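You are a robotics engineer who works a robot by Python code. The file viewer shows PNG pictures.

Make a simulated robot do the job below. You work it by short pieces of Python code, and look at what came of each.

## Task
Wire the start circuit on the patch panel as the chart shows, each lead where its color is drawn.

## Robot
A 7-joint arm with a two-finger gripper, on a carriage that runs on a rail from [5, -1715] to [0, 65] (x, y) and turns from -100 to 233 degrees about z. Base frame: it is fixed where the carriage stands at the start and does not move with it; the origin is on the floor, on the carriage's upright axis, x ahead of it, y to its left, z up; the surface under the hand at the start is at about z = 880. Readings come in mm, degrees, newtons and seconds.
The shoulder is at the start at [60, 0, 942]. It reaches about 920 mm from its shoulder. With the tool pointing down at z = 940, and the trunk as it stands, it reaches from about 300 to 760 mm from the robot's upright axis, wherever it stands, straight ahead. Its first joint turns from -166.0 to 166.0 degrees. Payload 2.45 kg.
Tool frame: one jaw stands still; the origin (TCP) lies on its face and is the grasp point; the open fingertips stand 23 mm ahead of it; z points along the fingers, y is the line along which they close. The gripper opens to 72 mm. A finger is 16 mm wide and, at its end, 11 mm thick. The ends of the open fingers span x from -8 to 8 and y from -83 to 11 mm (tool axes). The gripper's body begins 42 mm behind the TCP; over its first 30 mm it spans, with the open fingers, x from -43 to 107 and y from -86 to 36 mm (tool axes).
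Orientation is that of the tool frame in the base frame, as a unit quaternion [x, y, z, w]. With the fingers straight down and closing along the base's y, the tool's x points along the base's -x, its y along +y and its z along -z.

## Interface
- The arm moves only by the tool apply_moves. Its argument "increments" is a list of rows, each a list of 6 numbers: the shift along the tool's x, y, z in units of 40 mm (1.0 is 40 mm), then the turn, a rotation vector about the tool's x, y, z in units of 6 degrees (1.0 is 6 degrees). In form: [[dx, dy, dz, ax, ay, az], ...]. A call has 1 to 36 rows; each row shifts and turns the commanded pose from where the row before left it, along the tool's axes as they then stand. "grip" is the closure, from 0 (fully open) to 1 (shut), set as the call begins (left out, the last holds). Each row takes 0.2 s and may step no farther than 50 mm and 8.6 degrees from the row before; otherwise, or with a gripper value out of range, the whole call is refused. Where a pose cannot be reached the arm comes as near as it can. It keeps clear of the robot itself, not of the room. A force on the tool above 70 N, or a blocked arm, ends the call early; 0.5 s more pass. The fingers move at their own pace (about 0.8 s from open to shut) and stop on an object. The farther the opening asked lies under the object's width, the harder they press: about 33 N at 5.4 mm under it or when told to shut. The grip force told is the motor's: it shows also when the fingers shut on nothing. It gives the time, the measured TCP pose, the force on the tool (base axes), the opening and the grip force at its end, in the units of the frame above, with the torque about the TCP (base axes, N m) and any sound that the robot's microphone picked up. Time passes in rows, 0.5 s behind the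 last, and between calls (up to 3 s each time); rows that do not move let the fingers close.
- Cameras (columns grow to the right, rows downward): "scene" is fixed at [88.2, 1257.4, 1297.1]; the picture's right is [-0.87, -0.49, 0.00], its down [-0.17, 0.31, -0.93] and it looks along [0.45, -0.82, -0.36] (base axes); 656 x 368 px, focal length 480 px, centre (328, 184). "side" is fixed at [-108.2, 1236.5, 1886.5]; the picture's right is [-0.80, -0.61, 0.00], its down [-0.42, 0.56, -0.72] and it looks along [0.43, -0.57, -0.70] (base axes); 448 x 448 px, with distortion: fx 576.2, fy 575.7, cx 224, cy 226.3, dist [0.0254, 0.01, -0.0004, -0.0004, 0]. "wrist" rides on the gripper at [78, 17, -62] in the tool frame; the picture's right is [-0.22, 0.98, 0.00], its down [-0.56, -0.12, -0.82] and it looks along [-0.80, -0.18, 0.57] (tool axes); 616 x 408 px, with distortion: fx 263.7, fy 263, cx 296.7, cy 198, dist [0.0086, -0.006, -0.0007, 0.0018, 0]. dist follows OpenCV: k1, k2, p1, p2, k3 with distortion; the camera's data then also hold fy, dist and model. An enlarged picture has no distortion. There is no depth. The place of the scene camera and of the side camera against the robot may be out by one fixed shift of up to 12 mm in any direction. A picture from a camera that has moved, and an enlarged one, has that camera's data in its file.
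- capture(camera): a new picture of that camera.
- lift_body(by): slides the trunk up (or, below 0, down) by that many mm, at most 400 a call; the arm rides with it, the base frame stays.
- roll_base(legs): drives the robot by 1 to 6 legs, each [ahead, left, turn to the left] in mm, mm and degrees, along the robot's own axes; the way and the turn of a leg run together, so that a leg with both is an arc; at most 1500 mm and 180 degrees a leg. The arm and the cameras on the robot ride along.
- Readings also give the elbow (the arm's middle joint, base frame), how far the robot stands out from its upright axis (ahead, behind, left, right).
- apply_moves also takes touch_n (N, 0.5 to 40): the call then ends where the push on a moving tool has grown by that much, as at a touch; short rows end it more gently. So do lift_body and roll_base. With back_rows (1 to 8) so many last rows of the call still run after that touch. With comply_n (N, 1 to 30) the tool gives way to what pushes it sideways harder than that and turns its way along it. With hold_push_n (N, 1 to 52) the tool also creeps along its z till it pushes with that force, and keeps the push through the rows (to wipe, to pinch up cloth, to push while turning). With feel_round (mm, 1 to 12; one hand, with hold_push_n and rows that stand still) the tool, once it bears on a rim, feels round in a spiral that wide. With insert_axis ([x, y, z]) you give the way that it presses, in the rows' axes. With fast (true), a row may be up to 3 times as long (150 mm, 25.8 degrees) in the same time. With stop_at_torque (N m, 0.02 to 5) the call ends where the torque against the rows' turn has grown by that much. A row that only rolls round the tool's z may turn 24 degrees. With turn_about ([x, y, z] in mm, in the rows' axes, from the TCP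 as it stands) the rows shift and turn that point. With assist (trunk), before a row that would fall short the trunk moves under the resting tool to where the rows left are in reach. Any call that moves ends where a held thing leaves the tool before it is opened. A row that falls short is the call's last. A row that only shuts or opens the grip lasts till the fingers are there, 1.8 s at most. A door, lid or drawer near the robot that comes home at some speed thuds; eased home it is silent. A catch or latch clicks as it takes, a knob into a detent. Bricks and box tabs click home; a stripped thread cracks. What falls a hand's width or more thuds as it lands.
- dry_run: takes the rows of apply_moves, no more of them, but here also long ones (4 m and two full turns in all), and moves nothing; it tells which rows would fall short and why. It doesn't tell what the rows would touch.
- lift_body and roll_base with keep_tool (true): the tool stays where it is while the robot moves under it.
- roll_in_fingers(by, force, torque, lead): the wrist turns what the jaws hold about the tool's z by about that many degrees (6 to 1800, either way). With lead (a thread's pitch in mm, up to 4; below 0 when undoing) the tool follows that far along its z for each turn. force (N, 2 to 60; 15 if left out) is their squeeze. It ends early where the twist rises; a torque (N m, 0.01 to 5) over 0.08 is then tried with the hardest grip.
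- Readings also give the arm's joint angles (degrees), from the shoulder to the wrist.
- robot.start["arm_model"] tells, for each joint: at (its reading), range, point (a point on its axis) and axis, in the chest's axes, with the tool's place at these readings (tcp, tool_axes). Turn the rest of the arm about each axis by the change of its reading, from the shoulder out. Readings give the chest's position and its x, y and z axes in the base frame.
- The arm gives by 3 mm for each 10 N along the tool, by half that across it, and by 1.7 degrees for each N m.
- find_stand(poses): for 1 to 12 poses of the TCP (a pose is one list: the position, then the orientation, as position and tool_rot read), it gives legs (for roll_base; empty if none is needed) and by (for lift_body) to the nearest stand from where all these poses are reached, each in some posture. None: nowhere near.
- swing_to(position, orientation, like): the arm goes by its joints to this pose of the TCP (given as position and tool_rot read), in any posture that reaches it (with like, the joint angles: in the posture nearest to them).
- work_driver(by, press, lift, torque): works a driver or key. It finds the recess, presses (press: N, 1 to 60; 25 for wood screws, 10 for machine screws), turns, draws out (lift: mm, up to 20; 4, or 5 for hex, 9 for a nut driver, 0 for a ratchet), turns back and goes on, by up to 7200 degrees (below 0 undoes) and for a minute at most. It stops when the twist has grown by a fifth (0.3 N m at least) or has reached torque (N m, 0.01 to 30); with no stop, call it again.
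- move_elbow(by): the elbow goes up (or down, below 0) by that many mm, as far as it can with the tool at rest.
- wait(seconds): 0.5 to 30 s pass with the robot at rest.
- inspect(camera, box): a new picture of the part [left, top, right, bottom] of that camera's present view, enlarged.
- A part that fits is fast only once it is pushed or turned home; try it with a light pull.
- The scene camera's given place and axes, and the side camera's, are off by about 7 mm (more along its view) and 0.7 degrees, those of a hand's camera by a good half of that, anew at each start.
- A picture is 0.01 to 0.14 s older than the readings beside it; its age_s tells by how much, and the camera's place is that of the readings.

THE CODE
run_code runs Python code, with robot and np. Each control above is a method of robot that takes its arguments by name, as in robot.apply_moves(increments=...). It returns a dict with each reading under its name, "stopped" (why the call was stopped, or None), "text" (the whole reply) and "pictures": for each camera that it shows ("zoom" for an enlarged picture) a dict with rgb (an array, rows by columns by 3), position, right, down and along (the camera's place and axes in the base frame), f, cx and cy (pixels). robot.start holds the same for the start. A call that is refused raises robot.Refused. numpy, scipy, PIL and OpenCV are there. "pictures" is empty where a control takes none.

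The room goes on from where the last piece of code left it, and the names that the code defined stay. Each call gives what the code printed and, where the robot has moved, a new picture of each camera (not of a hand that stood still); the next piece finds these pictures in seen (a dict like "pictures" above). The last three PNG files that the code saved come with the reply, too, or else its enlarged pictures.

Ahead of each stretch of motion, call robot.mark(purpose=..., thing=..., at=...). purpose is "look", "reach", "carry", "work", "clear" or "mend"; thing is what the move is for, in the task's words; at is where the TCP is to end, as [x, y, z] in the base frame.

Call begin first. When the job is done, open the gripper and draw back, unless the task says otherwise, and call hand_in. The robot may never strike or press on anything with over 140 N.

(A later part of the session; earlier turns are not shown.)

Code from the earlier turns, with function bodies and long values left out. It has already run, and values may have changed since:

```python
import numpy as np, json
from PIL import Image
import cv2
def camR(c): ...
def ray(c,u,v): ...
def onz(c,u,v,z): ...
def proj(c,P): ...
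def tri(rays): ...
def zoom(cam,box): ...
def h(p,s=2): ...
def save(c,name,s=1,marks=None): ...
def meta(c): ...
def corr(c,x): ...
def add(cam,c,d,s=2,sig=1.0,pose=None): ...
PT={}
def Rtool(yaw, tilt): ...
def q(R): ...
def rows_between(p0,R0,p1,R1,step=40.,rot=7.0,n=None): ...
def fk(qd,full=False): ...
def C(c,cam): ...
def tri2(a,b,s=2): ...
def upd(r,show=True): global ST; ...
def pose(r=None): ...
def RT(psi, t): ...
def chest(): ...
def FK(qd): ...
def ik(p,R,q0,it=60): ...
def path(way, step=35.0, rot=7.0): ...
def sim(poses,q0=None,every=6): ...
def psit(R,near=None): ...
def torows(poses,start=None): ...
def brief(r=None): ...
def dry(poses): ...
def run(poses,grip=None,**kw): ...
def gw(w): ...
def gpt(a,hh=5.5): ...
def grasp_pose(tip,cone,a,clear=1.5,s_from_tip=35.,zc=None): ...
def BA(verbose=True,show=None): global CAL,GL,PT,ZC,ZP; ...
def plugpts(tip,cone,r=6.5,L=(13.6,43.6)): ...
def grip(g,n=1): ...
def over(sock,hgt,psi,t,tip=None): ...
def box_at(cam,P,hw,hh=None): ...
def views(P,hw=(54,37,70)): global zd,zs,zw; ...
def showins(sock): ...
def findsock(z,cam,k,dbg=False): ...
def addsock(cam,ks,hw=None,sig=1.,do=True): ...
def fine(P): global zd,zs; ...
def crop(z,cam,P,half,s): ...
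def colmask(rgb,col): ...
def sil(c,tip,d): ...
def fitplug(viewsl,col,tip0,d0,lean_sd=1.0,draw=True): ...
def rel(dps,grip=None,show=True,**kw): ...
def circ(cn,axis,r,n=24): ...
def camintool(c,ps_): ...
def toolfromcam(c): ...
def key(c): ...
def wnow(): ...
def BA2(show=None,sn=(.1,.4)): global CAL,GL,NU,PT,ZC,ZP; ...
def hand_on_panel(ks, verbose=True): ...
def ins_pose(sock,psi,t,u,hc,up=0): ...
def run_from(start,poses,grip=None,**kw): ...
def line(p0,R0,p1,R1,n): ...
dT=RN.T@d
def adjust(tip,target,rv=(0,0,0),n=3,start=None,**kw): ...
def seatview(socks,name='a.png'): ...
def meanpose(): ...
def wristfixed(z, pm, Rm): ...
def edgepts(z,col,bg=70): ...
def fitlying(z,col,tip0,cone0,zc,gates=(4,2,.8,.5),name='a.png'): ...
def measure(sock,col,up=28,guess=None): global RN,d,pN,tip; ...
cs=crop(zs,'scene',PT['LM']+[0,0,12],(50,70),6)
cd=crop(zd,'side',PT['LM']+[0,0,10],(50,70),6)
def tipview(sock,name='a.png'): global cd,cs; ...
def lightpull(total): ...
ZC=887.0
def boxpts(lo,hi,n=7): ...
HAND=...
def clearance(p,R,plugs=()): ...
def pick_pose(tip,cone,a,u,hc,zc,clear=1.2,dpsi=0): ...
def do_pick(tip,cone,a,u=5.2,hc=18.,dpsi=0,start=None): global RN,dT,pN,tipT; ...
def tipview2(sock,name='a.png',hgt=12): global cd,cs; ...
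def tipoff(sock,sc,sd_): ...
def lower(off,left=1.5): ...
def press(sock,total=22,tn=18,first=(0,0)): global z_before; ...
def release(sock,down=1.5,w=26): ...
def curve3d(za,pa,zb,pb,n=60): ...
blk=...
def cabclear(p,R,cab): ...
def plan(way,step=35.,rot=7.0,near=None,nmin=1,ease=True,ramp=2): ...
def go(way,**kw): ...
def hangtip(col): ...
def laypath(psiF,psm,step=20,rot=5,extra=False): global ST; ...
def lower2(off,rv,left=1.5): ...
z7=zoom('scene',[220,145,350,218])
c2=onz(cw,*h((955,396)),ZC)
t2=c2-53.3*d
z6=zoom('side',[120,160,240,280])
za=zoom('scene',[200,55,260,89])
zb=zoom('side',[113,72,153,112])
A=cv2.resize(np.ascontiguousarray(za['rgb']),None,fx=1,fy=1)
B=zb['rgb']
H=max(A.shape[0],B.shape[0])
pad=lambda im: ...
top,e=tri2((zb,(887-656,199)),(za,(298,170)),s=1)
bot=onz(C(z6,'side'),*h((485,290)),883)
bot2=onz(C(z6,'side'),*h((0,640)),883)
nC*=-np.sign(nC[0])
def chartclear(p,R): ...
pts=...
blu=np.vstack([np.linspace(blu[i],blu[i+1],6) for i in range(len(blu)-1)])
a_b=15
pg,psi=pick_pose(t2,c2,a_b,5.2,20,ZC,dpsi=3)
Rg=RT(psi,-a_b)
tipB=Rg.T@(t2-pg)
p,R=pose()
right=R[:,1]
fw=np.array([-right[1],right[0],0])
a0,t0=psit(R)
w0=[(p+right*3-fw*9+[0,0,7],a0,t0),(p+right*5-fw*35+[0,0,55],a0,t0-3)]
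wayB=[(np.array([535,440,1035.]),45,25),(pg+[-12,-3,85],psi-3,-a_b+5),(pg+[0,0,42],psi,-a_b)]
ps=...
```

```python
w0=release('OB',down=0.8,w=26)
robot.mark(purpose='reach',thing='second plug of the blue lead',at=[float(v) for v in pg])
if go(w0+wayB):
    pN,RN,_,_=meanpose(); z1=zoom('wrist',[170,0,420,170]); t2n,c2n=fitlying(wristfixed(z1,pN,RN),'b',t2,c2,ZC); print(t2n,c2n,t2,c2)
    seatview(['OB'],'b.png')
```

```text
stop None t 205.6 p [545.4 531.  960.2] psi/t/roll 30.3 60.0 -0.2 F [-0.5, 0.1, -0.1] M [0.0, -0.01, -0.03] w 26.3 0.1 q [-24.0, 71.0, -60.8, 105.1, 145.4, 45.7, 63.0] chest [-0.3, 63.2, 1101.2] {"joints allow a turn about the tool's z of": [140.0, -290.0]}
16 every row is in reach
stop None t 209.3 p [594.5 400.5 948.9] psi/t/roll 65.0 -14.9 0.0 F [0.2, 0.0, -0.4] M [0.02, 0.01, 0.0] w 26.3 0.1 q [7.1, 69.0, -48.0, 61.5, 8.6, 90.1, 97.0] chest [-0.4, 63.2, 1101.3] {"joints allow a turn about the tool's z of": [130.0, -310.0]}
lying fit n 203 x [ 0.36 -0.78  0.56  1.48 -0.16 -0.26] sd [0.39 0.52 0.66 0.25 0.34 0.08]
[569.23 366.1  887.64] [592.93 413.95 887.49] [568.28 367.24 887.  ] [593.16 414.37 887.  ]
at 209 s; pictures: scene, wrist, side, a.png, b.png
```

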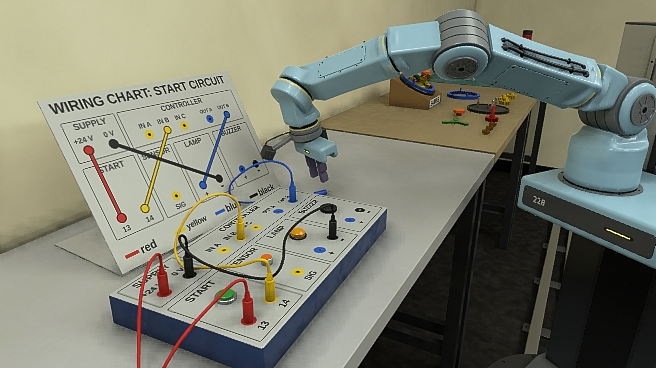

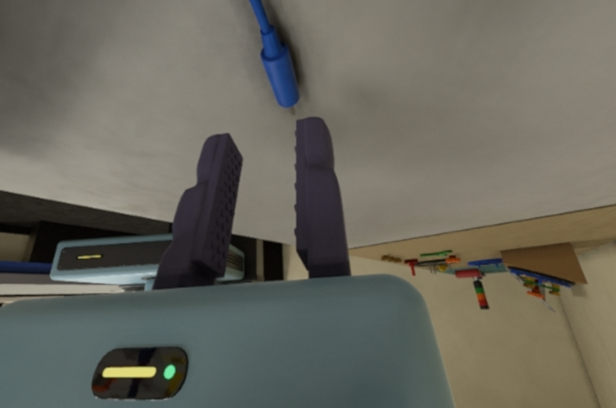

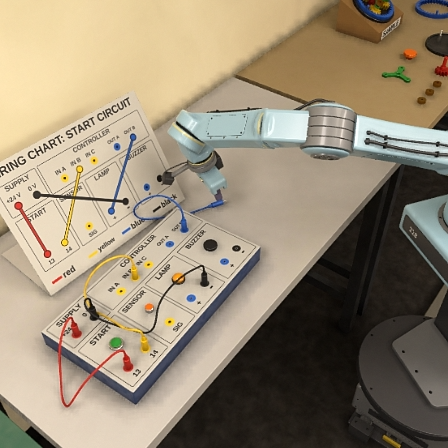

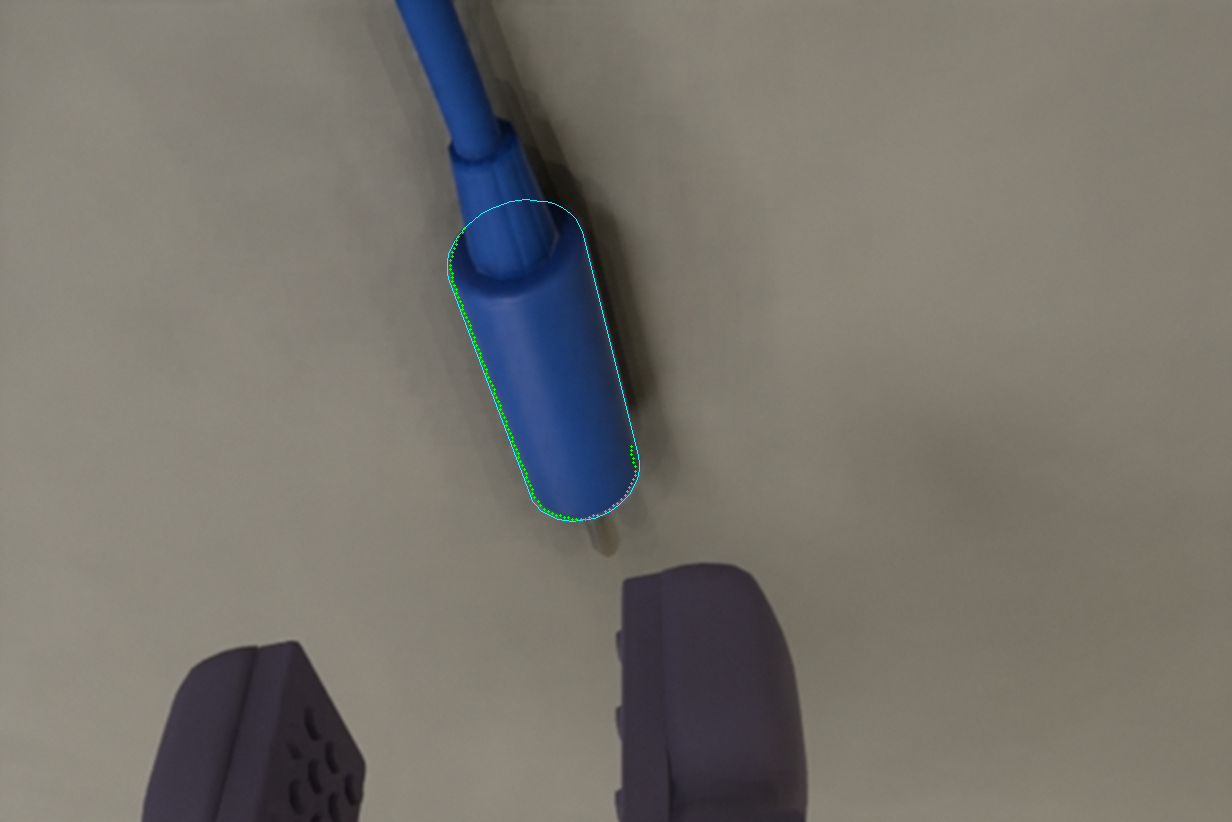

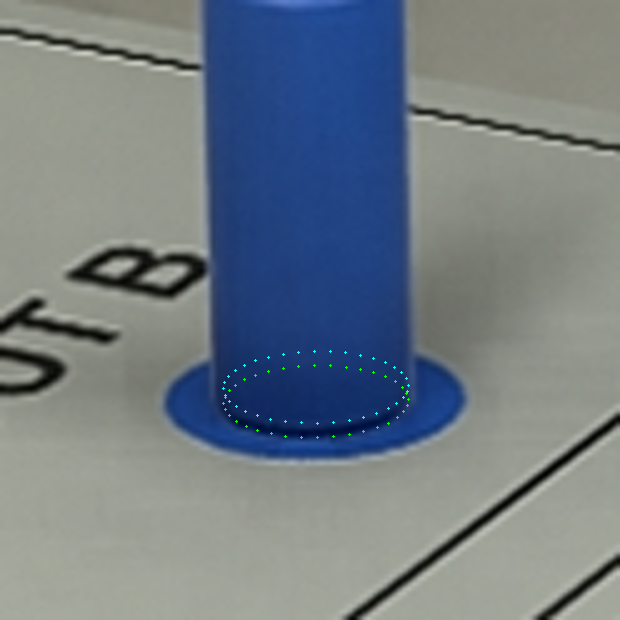

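```python
t2,c2=t2n.copy(),c2n.copy(); t2[2]=c2[2]=ZC
print(do_pick(t2,c2,15,hc=20,dpsi=1.5))
z1=zoom('wrist',[170,20,420,190]); save(z1,'a.png',2)
z6=zoom('side',[120,180,240,300]); save(z6,'b.png',2)
z7=zoom('scene',[220,170,370,254]); save(z7,'c.png',2)
```

```text
[593.69 398.02 906.09] 65.14376835814562 {'body': [31.7, 60.7], 'box': [101.3, 76.4], 'cam': [22.3, 53.4], 'ring': [61.0, 91.4], 'fing': [64.5, 1.3]}
stop None t 211.4 p [593.4 395.4 904.3] psi/t/roll 65.1 -14.8 0.1 F [-1.0, -0.1, -0.2] M [0.02, -0.05, -0.02] w 26.3 0.0 q [7.4, 72.3, -47.0, 62.5, 12.2, 85.2, 98.4] chest [-0.3, 63.2, 1101.3] {"joints allow a turn about the tool's z of": [130.0, -310.0]}
stop None t 212.2 p [593.3 395.7 904.3] psi/t/roll 65.1 -15.1 0.4 F [-0.2, -0.3, 0.5] M [-0.01, -0.01, -0.03] w 11.5 33.3 q [7.2, 72.4, -47.2, 62.5, 12.1, 85.1, 98.7] chest [-0.3, 63.2, 1101.2] {'mean force': [0.35, 0.18, 0.06], "joints allow a turn about the tool's z of": [130.0, -310.0]}
tipT [-32.96  -5.9   28.59] dT [ 0.97  0.   -0.26]
True
at 212 s; pictures: scene, wrist, side, a.png, b.png, c.png
```

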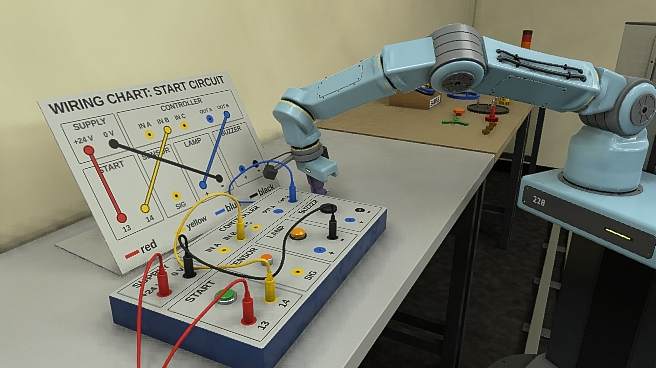

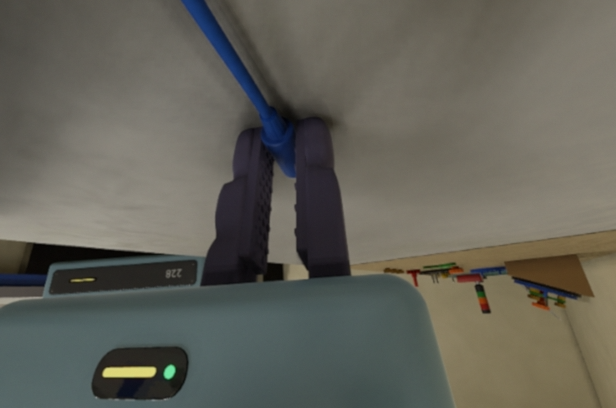

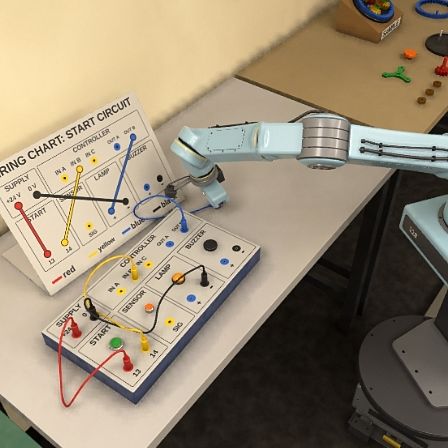

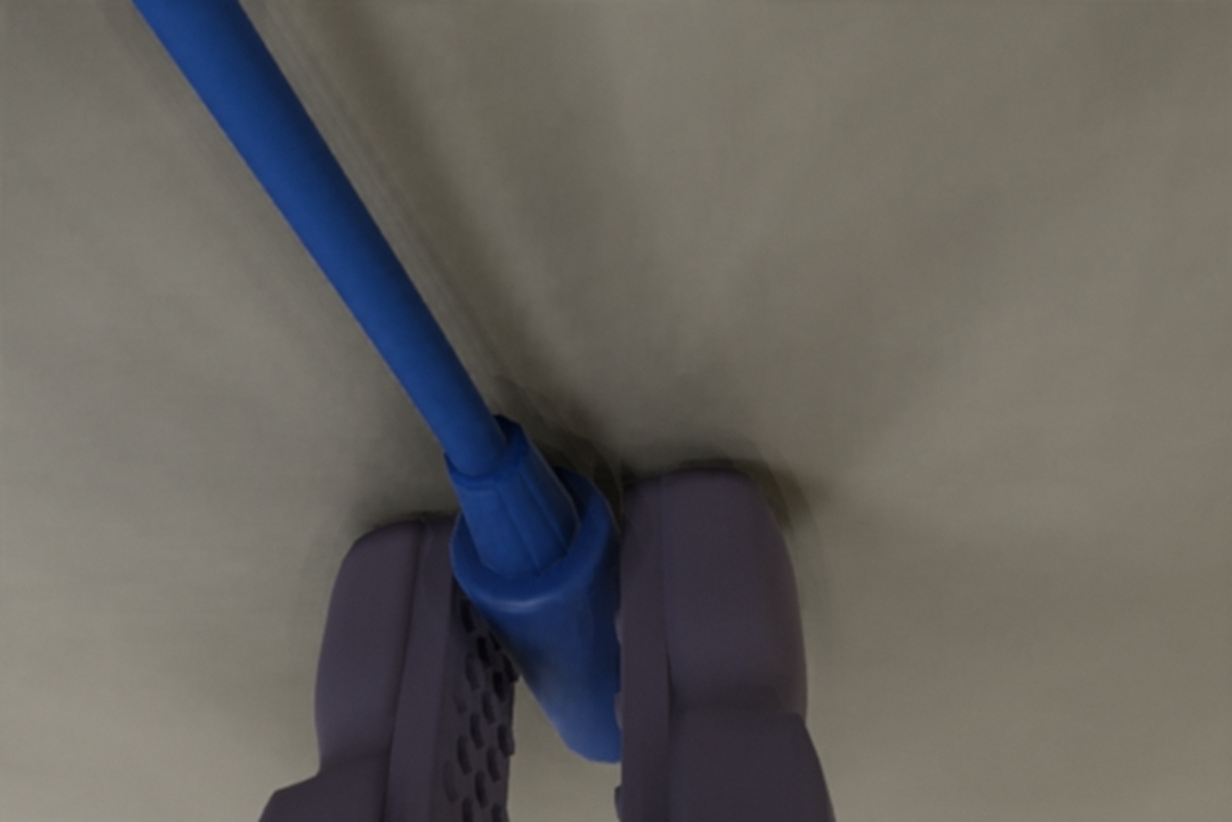

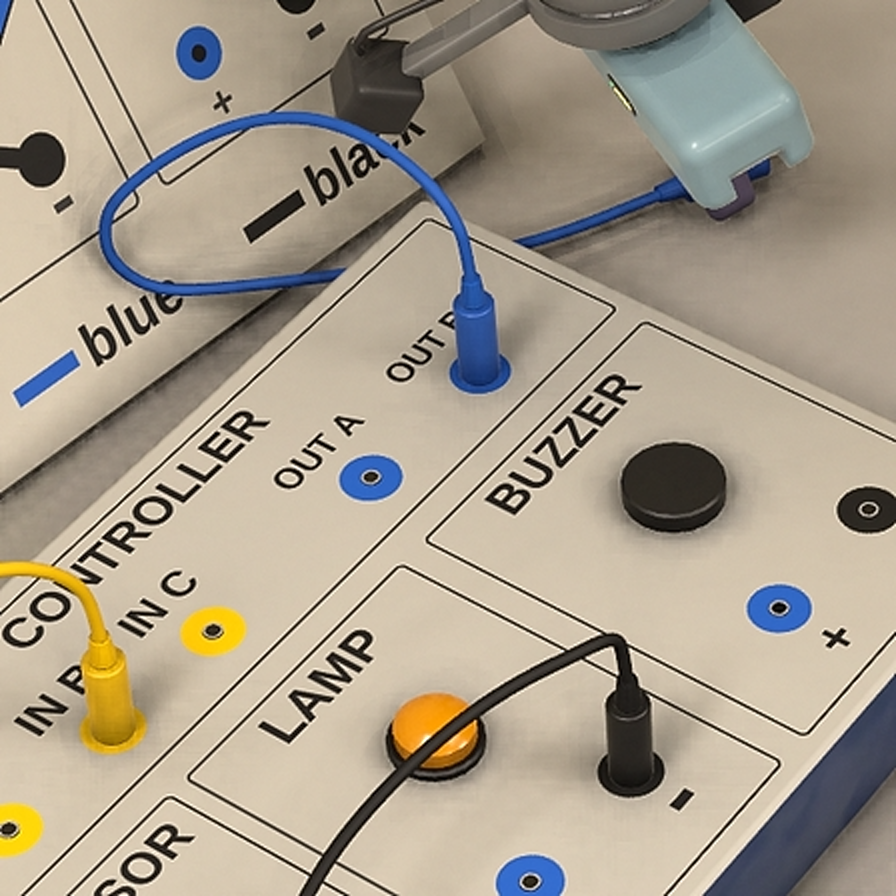

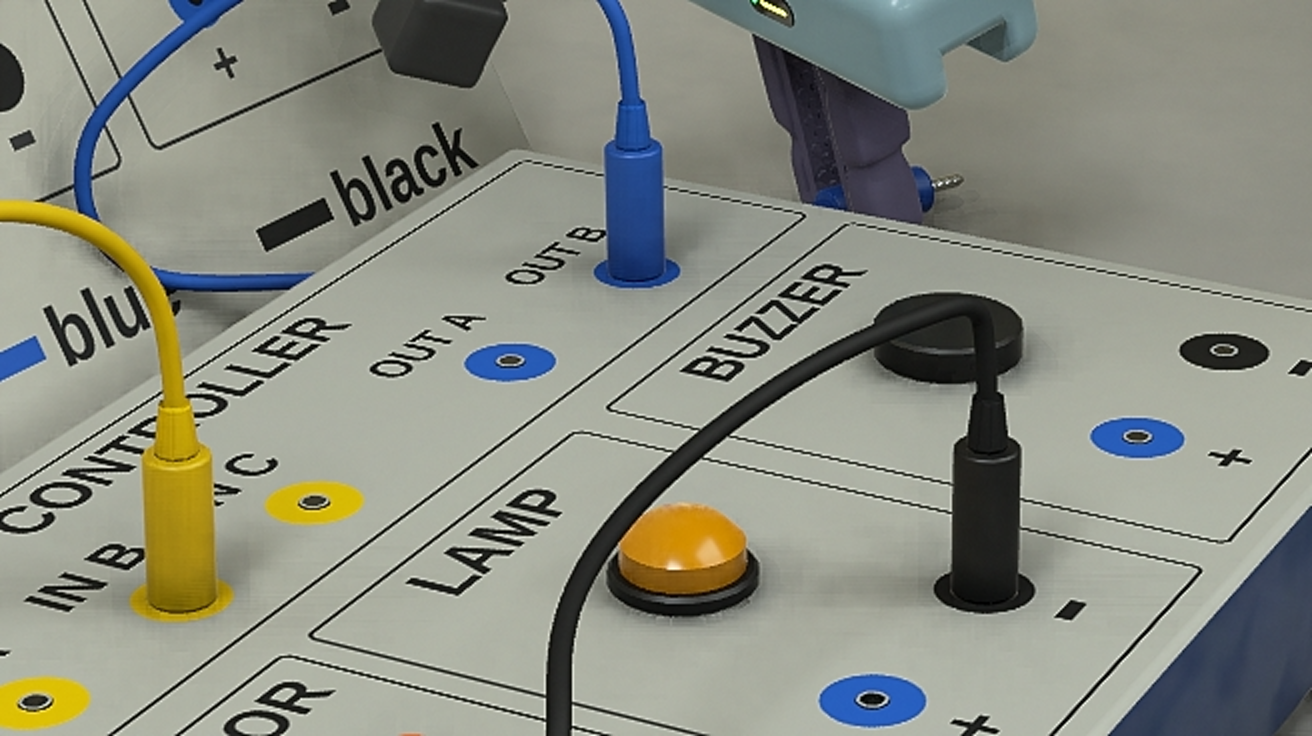

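```python
p,R=pose(); a0,t0=psit(R); tipT=R.T@(t2-p); tipT[1]=-6.3; print(tipT)
hd=18; ph=over('LP',14,hd,75)
robot.mark(purpose='carry',thing='second plug of the blue lead to LAMP +',at=[float(v) for v in ph])
way1=[(p+[-5,0,70],a0,-11),(np.array([560,425,1075.]),54,22),(np.array([480,510,1115.]),38,55)]
way2=[(np.array([405,620,1085.]),hd+5,70),(ph+[-14,-6,35],hd,74),(ph,hd,75)]
ps=plan(way1+way2); print(len(ps),robot.dry_run(increments=torows(ps)[:36])['text'])
print([(round(min(v[0] for v in clearance(q,Rq,['OB']).values())),min(cabclear(q,Rq,blk)[k] for k in('body','box','fing','ring')),round(np.linalg.norm(q+Rq@(tipT+53*dT)-PT['OB']-[0,0,40]))) for q,Rq in ps])
if go(way1):
    z6=zoom('side',[100,130,260,290]); save(z6,'b.png',2)
```

```text
[-31.2   -6.3   26.29]
23 every row is in reach
[(25, 207.0, 157), (44, 210.0, 146), (78, 215.0, 137), (89, 220.0, 133), (98, 223.0, 133), (108, 226.0, 134), (117, 227.0, 137), (126, 228.0, 140), (132, 226.0, 143), (139, 218.0, 147), (147, 205.0, 151), (156, 189.0, 156), (162, 172.0, 162), (166, 153.0, 169), (164, 130.0, 176), (159, 110.0, 185), (148, 92.0, 196), (135, 79.0, 208), (116, 61.0, 214), (93, 37.0, 217), (66, 17.0, 217), (42, 8.0, 208), (34, 13.0, 204)]
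15 every row is in reach
stop None t 215.7 p [ 481.   509.5 1116.2] psi/t/roll 37.7 54.9 -0.1 F [0.6, -0.2, 0.3] M [0.01, 0.0, -0.03] w 11.5 33.2 q [-25.5, 37.8, -54.7, 114.1, 123.4, 30.9, 61.3] chest [-0.3, 63.4, 1101.0] {"joints allow a turn about the tool's z of": [150.0, -260.0]}
at 216 s; pictures: scene, wrist, side, b.png
```

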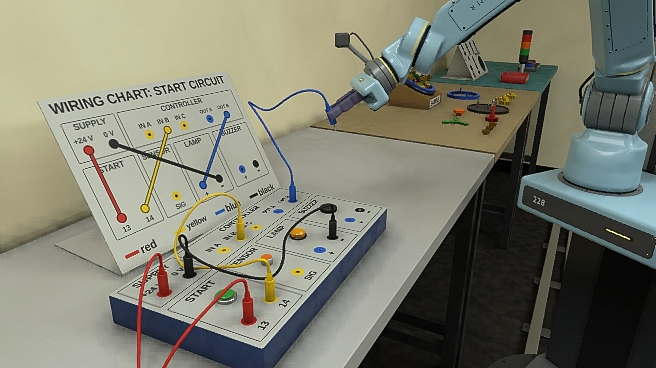

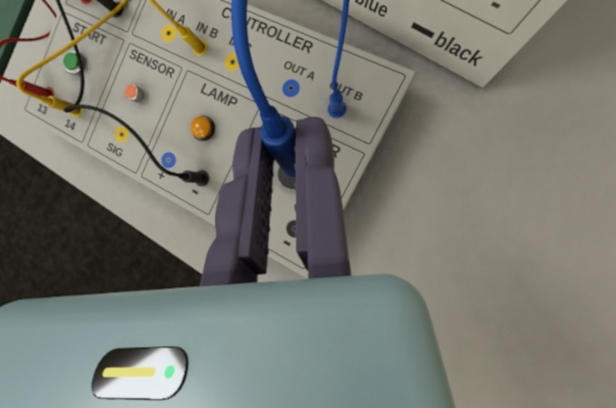

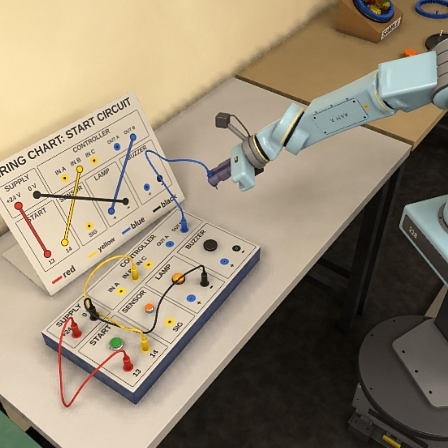

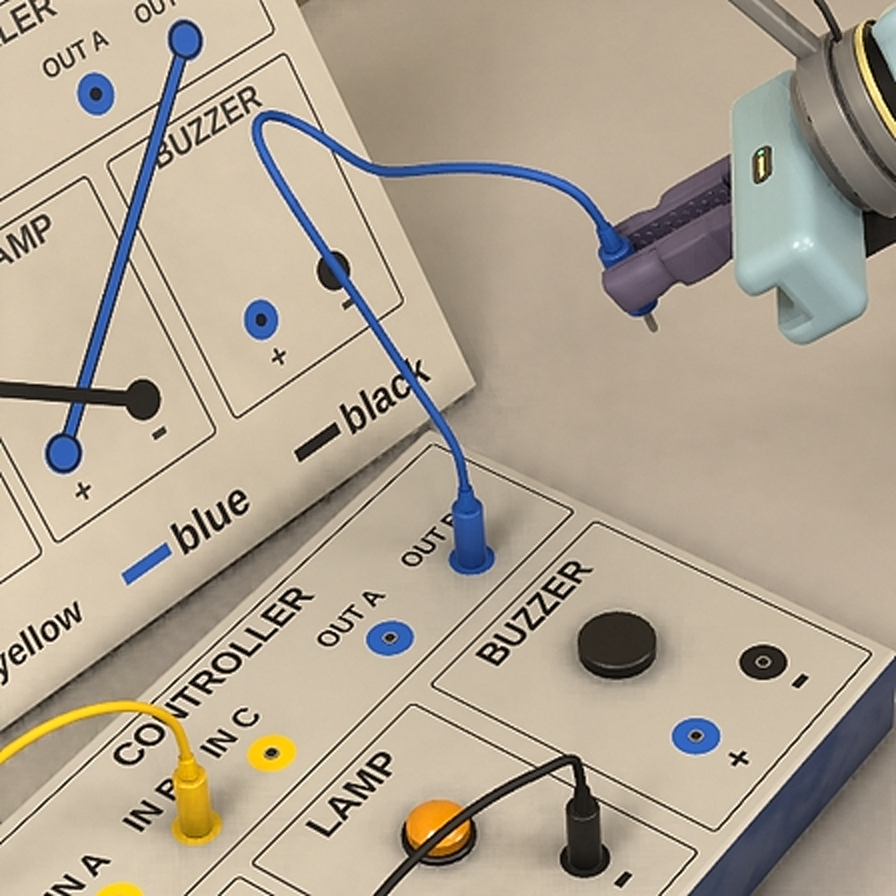

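```python
way2=[(np.array([400,620,1085.]),hd+5,70),(ph+[-22,-4,40],hd,74),(ph+[-7,-1,9],hd,75),(ph,hd,75)]
ps=plan(way2); bl=np.vstack([np.linspace(blk[i],blk[i+1],6) for i in range(len(blk)-1)])
print([(min(cabclear(q,Rq,bl)[k] for k in('body','box','fing','ring')),round(min(np.linalg.norm(bl-(q+Rq@(tipT+s*dT)),axis=1).min() for s in(0,15,30,45)))) for q,Rq in ps])
if go(way2):
    pN,RN,nu=hand_on_panel(['OA','INC','INA','SIG','BP','BM'])
    fine(PT['LP']+[0,0,35]); tp,dd=fitplug([(zs,'scene'),(zd,'side')],'b',pN+RN@tipT,RN@dT,lean_sd=1.0); print(tp-PT['LP'],np.degrees(dd[:2]),RN.T@(tp-pN),RN.T@dd)
    tipview2('LP','c.png',9); print(proj(C(cs,'scene'),tp), proj(C(cd,'side'),tp)+[600,0])
```

```text
[(149.0, 161), (132.0, 140), (112.0, 112), (94.0, 86), (80.0, 62), (63.0, 44), (41.0, 36), (23.0, 36), (9.0, 22), (13.0, 19)]
10 every row is in reach
stop None t 218.2 p [400.6 682.7 978.8] psi/t/roll 18.1 75.1 -0.1 F [-1.1, 0.3, 0.1] M [0.0, 0.02, 0.02] w 11.5 33.2 q [-52.3, 89.9, -77.7, 94.1, 141.0, 5.0, 126.6] chest [0.8, 62.7, 1102.9] {"joints allow a turn about the tool's z of": [70.0, -350.0]}
sockets ['INC', 'SIG', 'BP'] nu [ 0.12 -0.06  0.08  0.02  0.82 -1.63] res [-0.5  0.  -0.7  0.5  0.8  0.1] tool [400.12 680.64 980.2 ] (np.float64(18.366372910027987), np.float64(75.01354156284587))
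fit n [112, 27] rms 0.09 dr -0.10 sd [0.41 0.75 0.26 0.94 0.44]
[-0.42  1.87 12.84] [ 0.28 -1.06] [-32.    -6.61  27.38] [ 0.97  0.02 -0.26]
[[292.51 420.49]] [[883.01 465.3 ]]
at 218 s; pictures: scene, wrist, side, a.png, b.png, c.png
```

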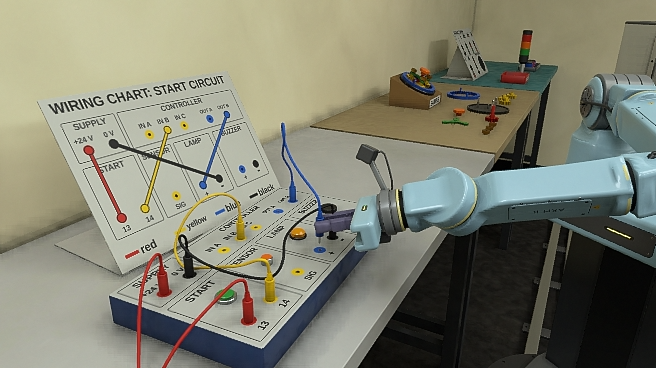

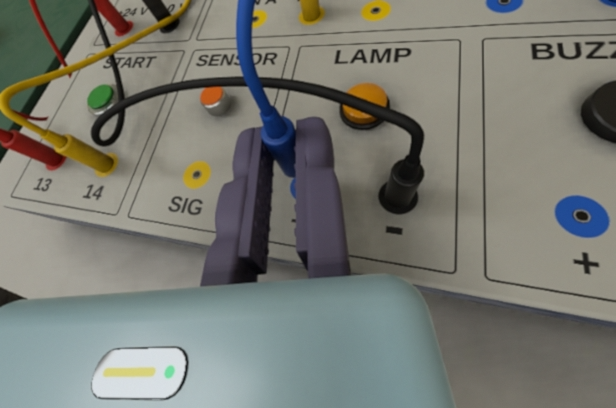

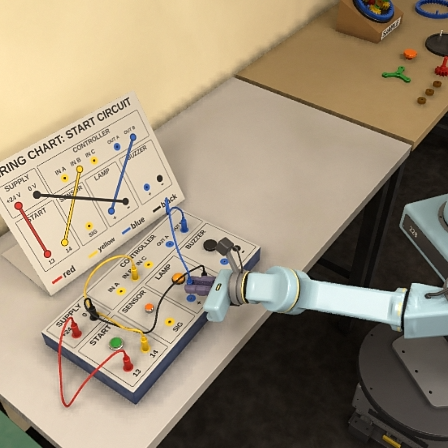

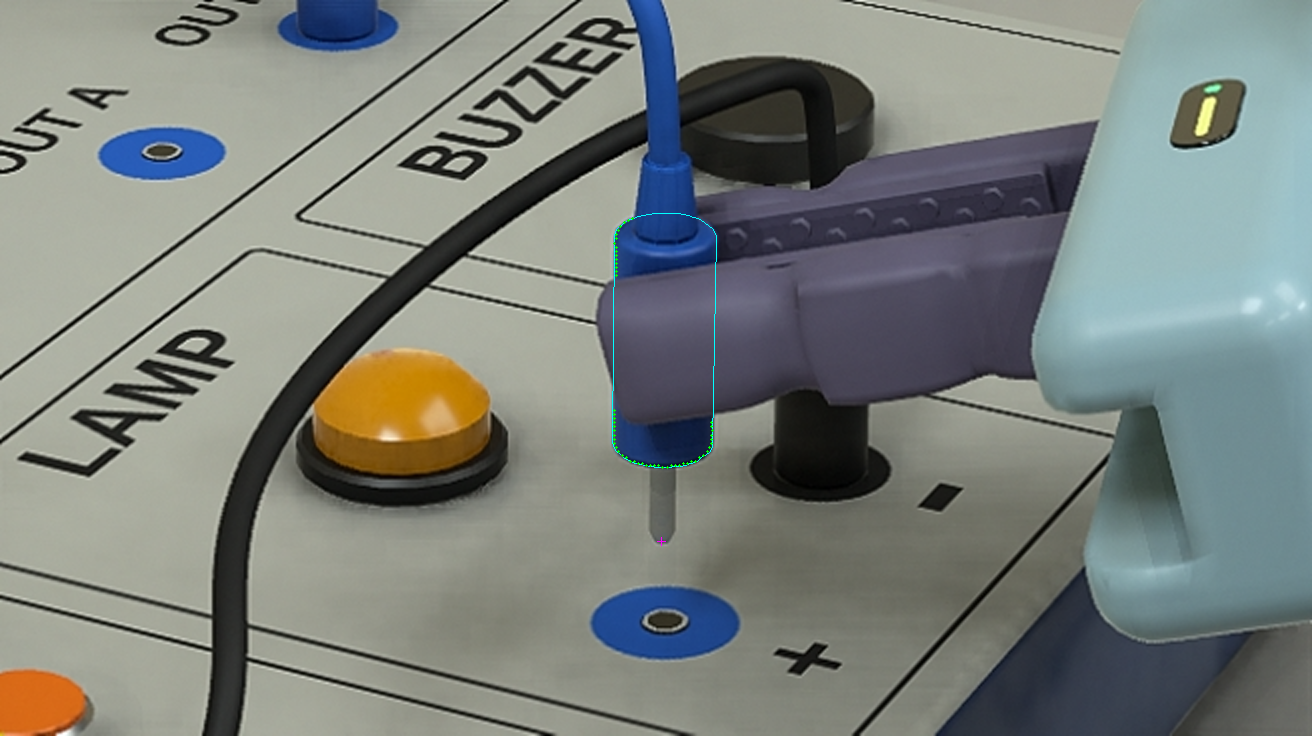

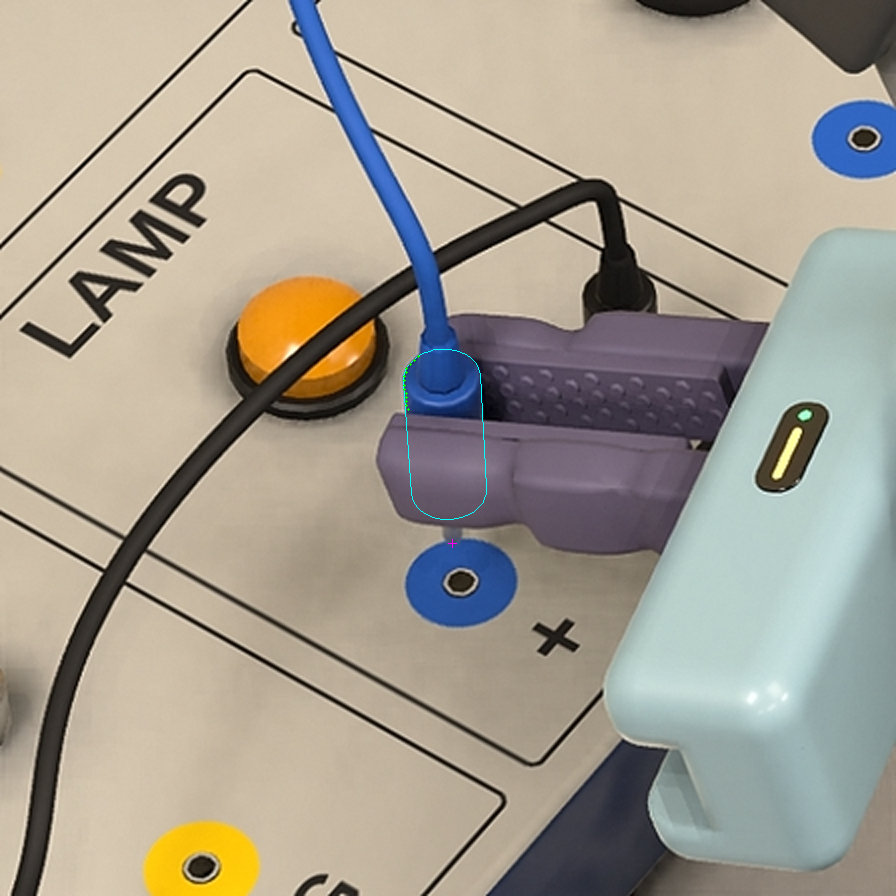

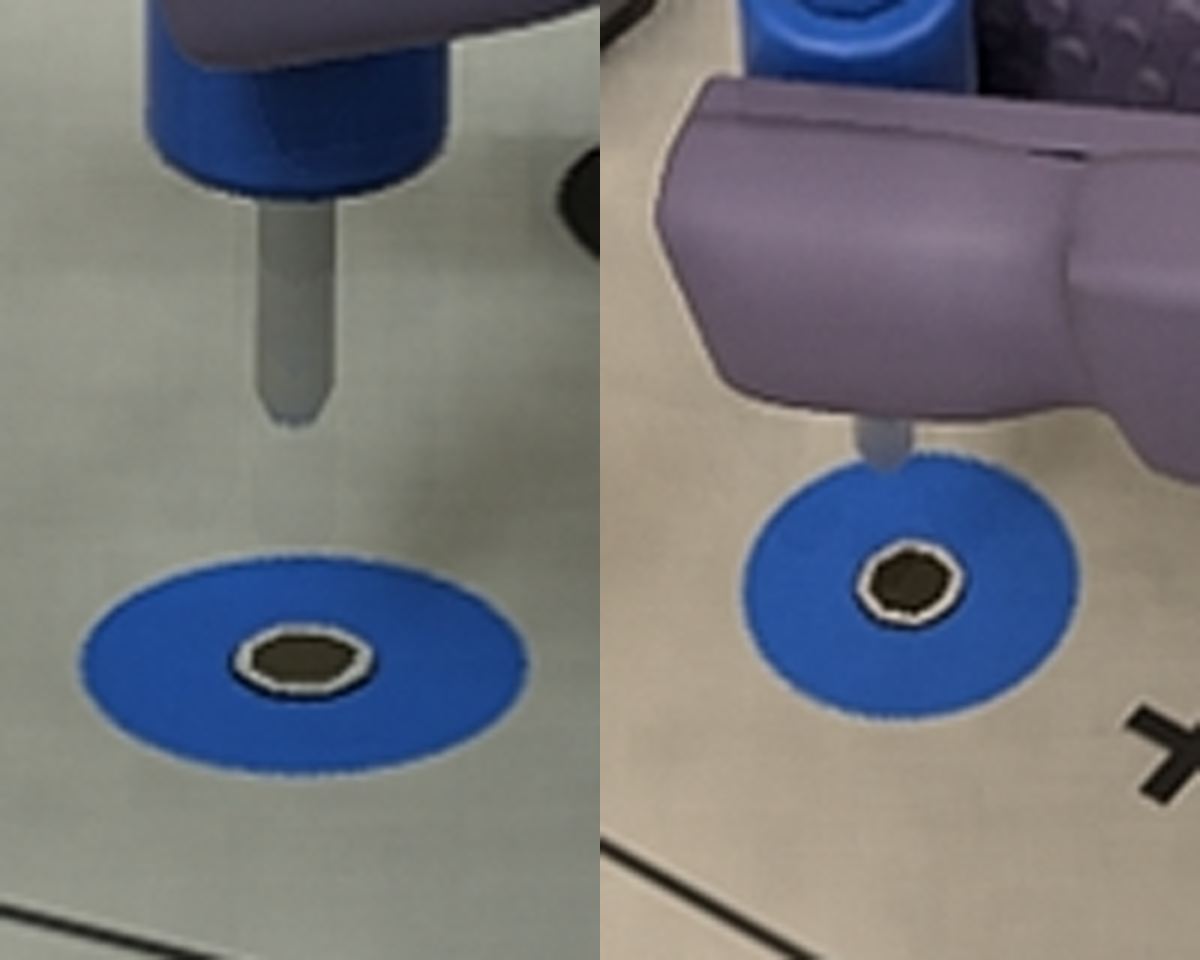

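```python
off=tipoff('LP',(294,420),(885,461)); p,R=pose()
txt=robot.dry_run(increments=torows([(p-[0,0,3*k],R) for k in range(1,13)]))['text']; print(txt)
if txt.startswith('every'):
    lower(off,left=1.6); tipview('LP')
```

```text
tip off [-0.25  1.43 12.6 ] [0.02, 0.02]
every row is in reach
stop None t 219.0 p [401.5 679.  968.9] psi/t/roll 18.3 75.0 -0.2 F [-0.4, 0.5, -0.2] M [0.01, 0.01, 0.04] w 11.5 33.6 q [-52.4, 91.5, -77.9, 94.1, 141.8, 5.6, 127.1] chest [0.8, 62.6, 1102.9] {"joints allow a turn about the tool's z of": [70.0, -350.0]}
at 219 s; pictures: scene, wrist, side, a.png
```

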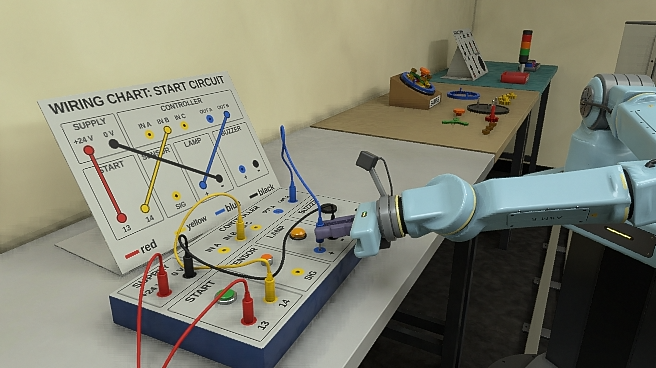

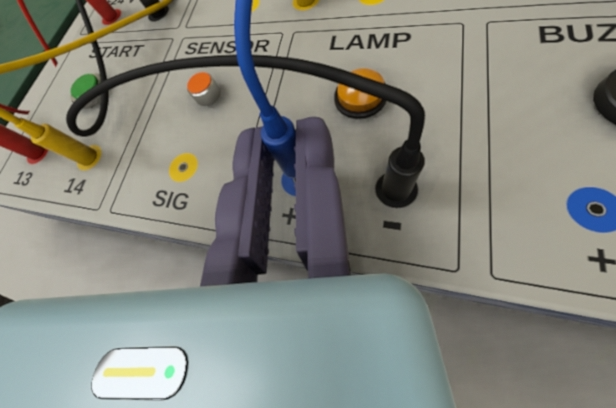

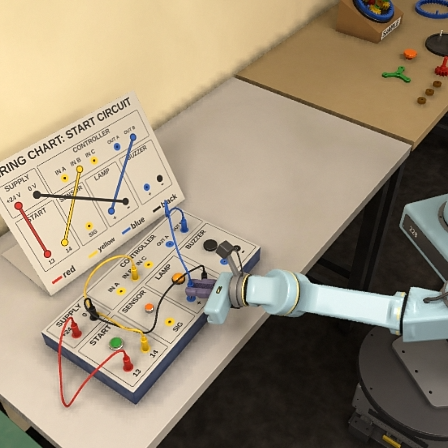

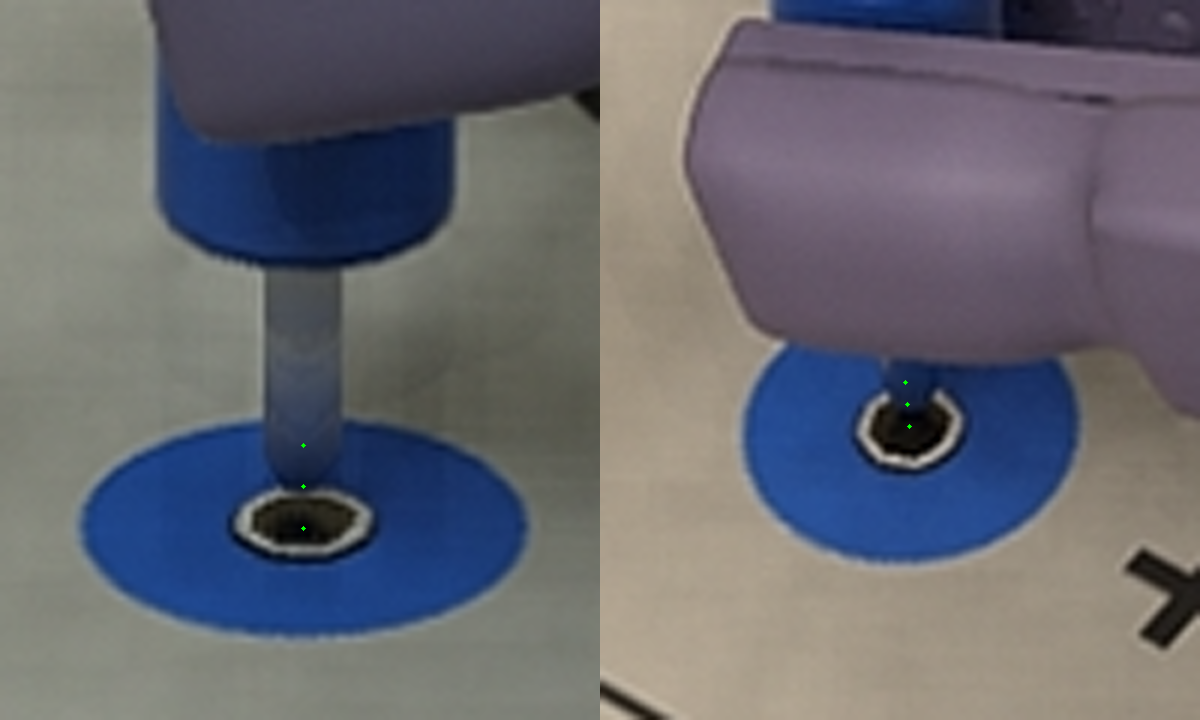

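```python
off=tipoff('LP',(303,484),(911,403))
press('LP',22,first=(float(np.clip(-off[0],-.4,.4))*.6,float(np.clip(-off[1],-.4,.4))*.6)); seatview(['LP'])
```

```text
tip off [ 0.02 -0.22  1.96] [0.11, 0.11]
stop None t 222.0 p [400.2 679.  954.1] psi/t/roll 18.2 75.7 -0.6 F [0.8, 4.0, 11.7] M [0.19, -0.15, 0.03] w 11.5 32.9 q [-52.5, 94.2, -78.3, 93.3, 143.6, 5.4, 128.5] chest [-1.2, 62.4, 1103.3] {'mean force': [-0.51, 2.79, 10.8], "joints allow a turn about the tool's z of": [60.0, -350.0], 'heard': 'snap'}
sank 14.799999999999955
at 222 s; pictures: scene, wrist, side, a.png
```

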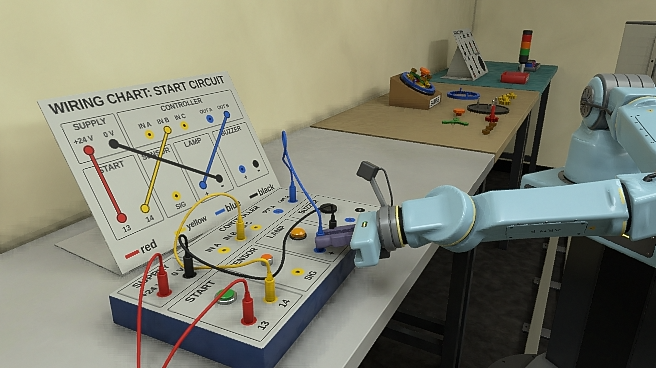

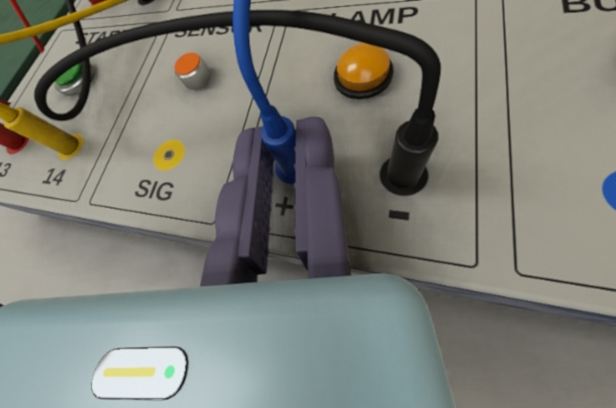

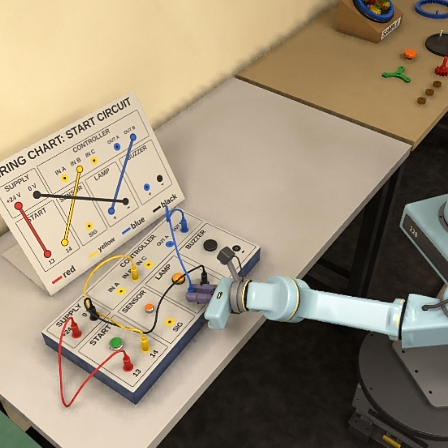

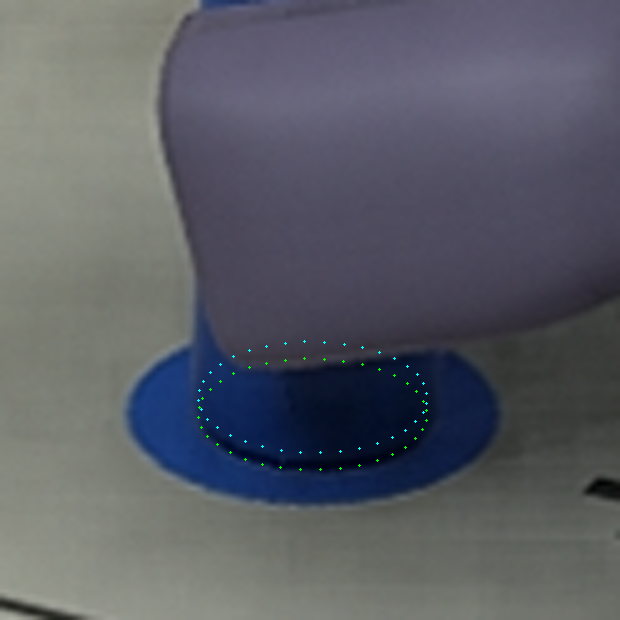

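```python
lightpull(8.6); seatview(['LP'])
```

```text
stop None t 223.3 p [400.7 679.2 954.4] psi/t/roll 18.3 74.8 -0.4 F [0.8, 3.8, -6.3] M [0.08, 0.09, 0.05] w 11.5 32.4 q [-52.3, 93.2, -77.6, 93.5, 142.8, 5.6, 127.8] chest [0.8, 63.7, 1102.6] {'mean force': [-0.29, 2.9, -4.35], "joints allow a turn about the tool's z of": [60.0, -350.0]}
at 223 s; pictures: scene, wrist, side, a.png
```

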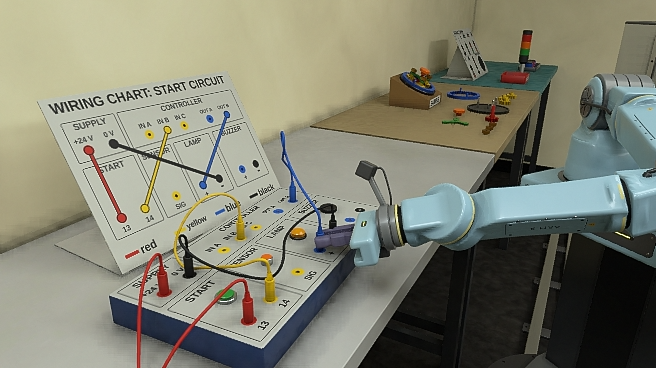

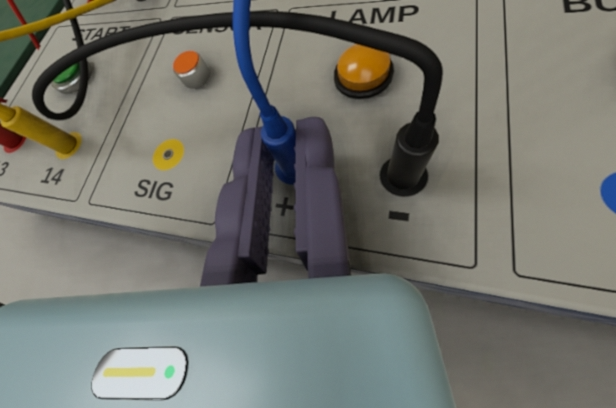

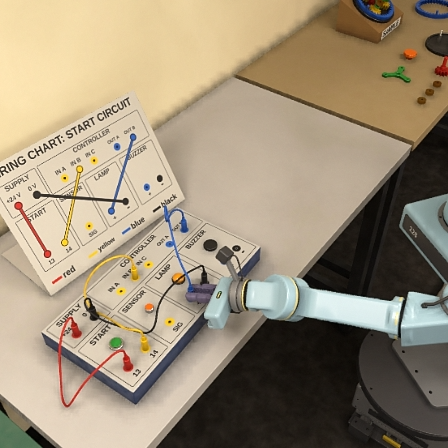

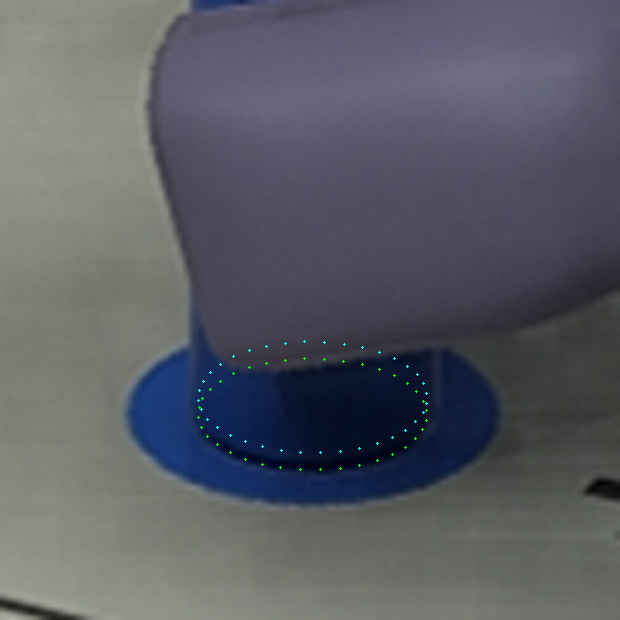

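```python
w0=release('LP',down=2.5,w=26)
p,R=pose(); a0,t0=psit(R); right=R[:,1]; fw=np.array([-right[1],right[0],0])
way=[(p+right*3-fw*14+[0,0,6],a0,t0),(p+right*5-fw*50+[0,0,45],a0+1,t0-3),(np.array([300,620,1090.]),a0+8,t0-14)]
robot.mark(purpose='clear',thing='hand away from the patch panel',at=[300.,620.,1090.])
ps=plan(way); txt=robot.dry_run(increments=torows(ps))['text']; print(len(ps),txt)
if txt.startswith('every'):
    run(ps,grip=gw(40))
    seatview(['V24','S13','V0','LM'],'a.png'); seatview(['INB','S14','OB','LP'],'b.png')
    z6=zoom('side',[0,90,320,410]); save(z6,'c.png',3)
```

```text
stop None t 223.9 p [400.  678.9 954. ] psi/t/roll 18.2 74.7 -0.3 F [0.7, 0.5, 0.5] M [-0.02, 0.0, -0.01] w 26.5 0.0 q [-52.4, 93.3, -77.7, 93.8, 142.8, 5.9, 127.8] chest [0.5, 63.2, 1102.8] {"joints allow a turn about the tool's z of": [60.0, -350.0]}
8 every row is in reach
stop None t 225.8 p [ 297.9  620.6 1089.2] psi/t/roll 26.2 61.0 0.3 F [-0.1, -0.1, 0.1] M [0.01, 0.02, -0.01] w 39.4 0.1 q [-65.7, 60.7, -75.9, 115.2, 122.7, 12.7, 113.2] chest [0.3, 63.2, 1102.8] {"joints allow a turn about the tool's z of": [100.0, -310.0]}
at 226 s; pictures: scene, wrist, side, c.png
```

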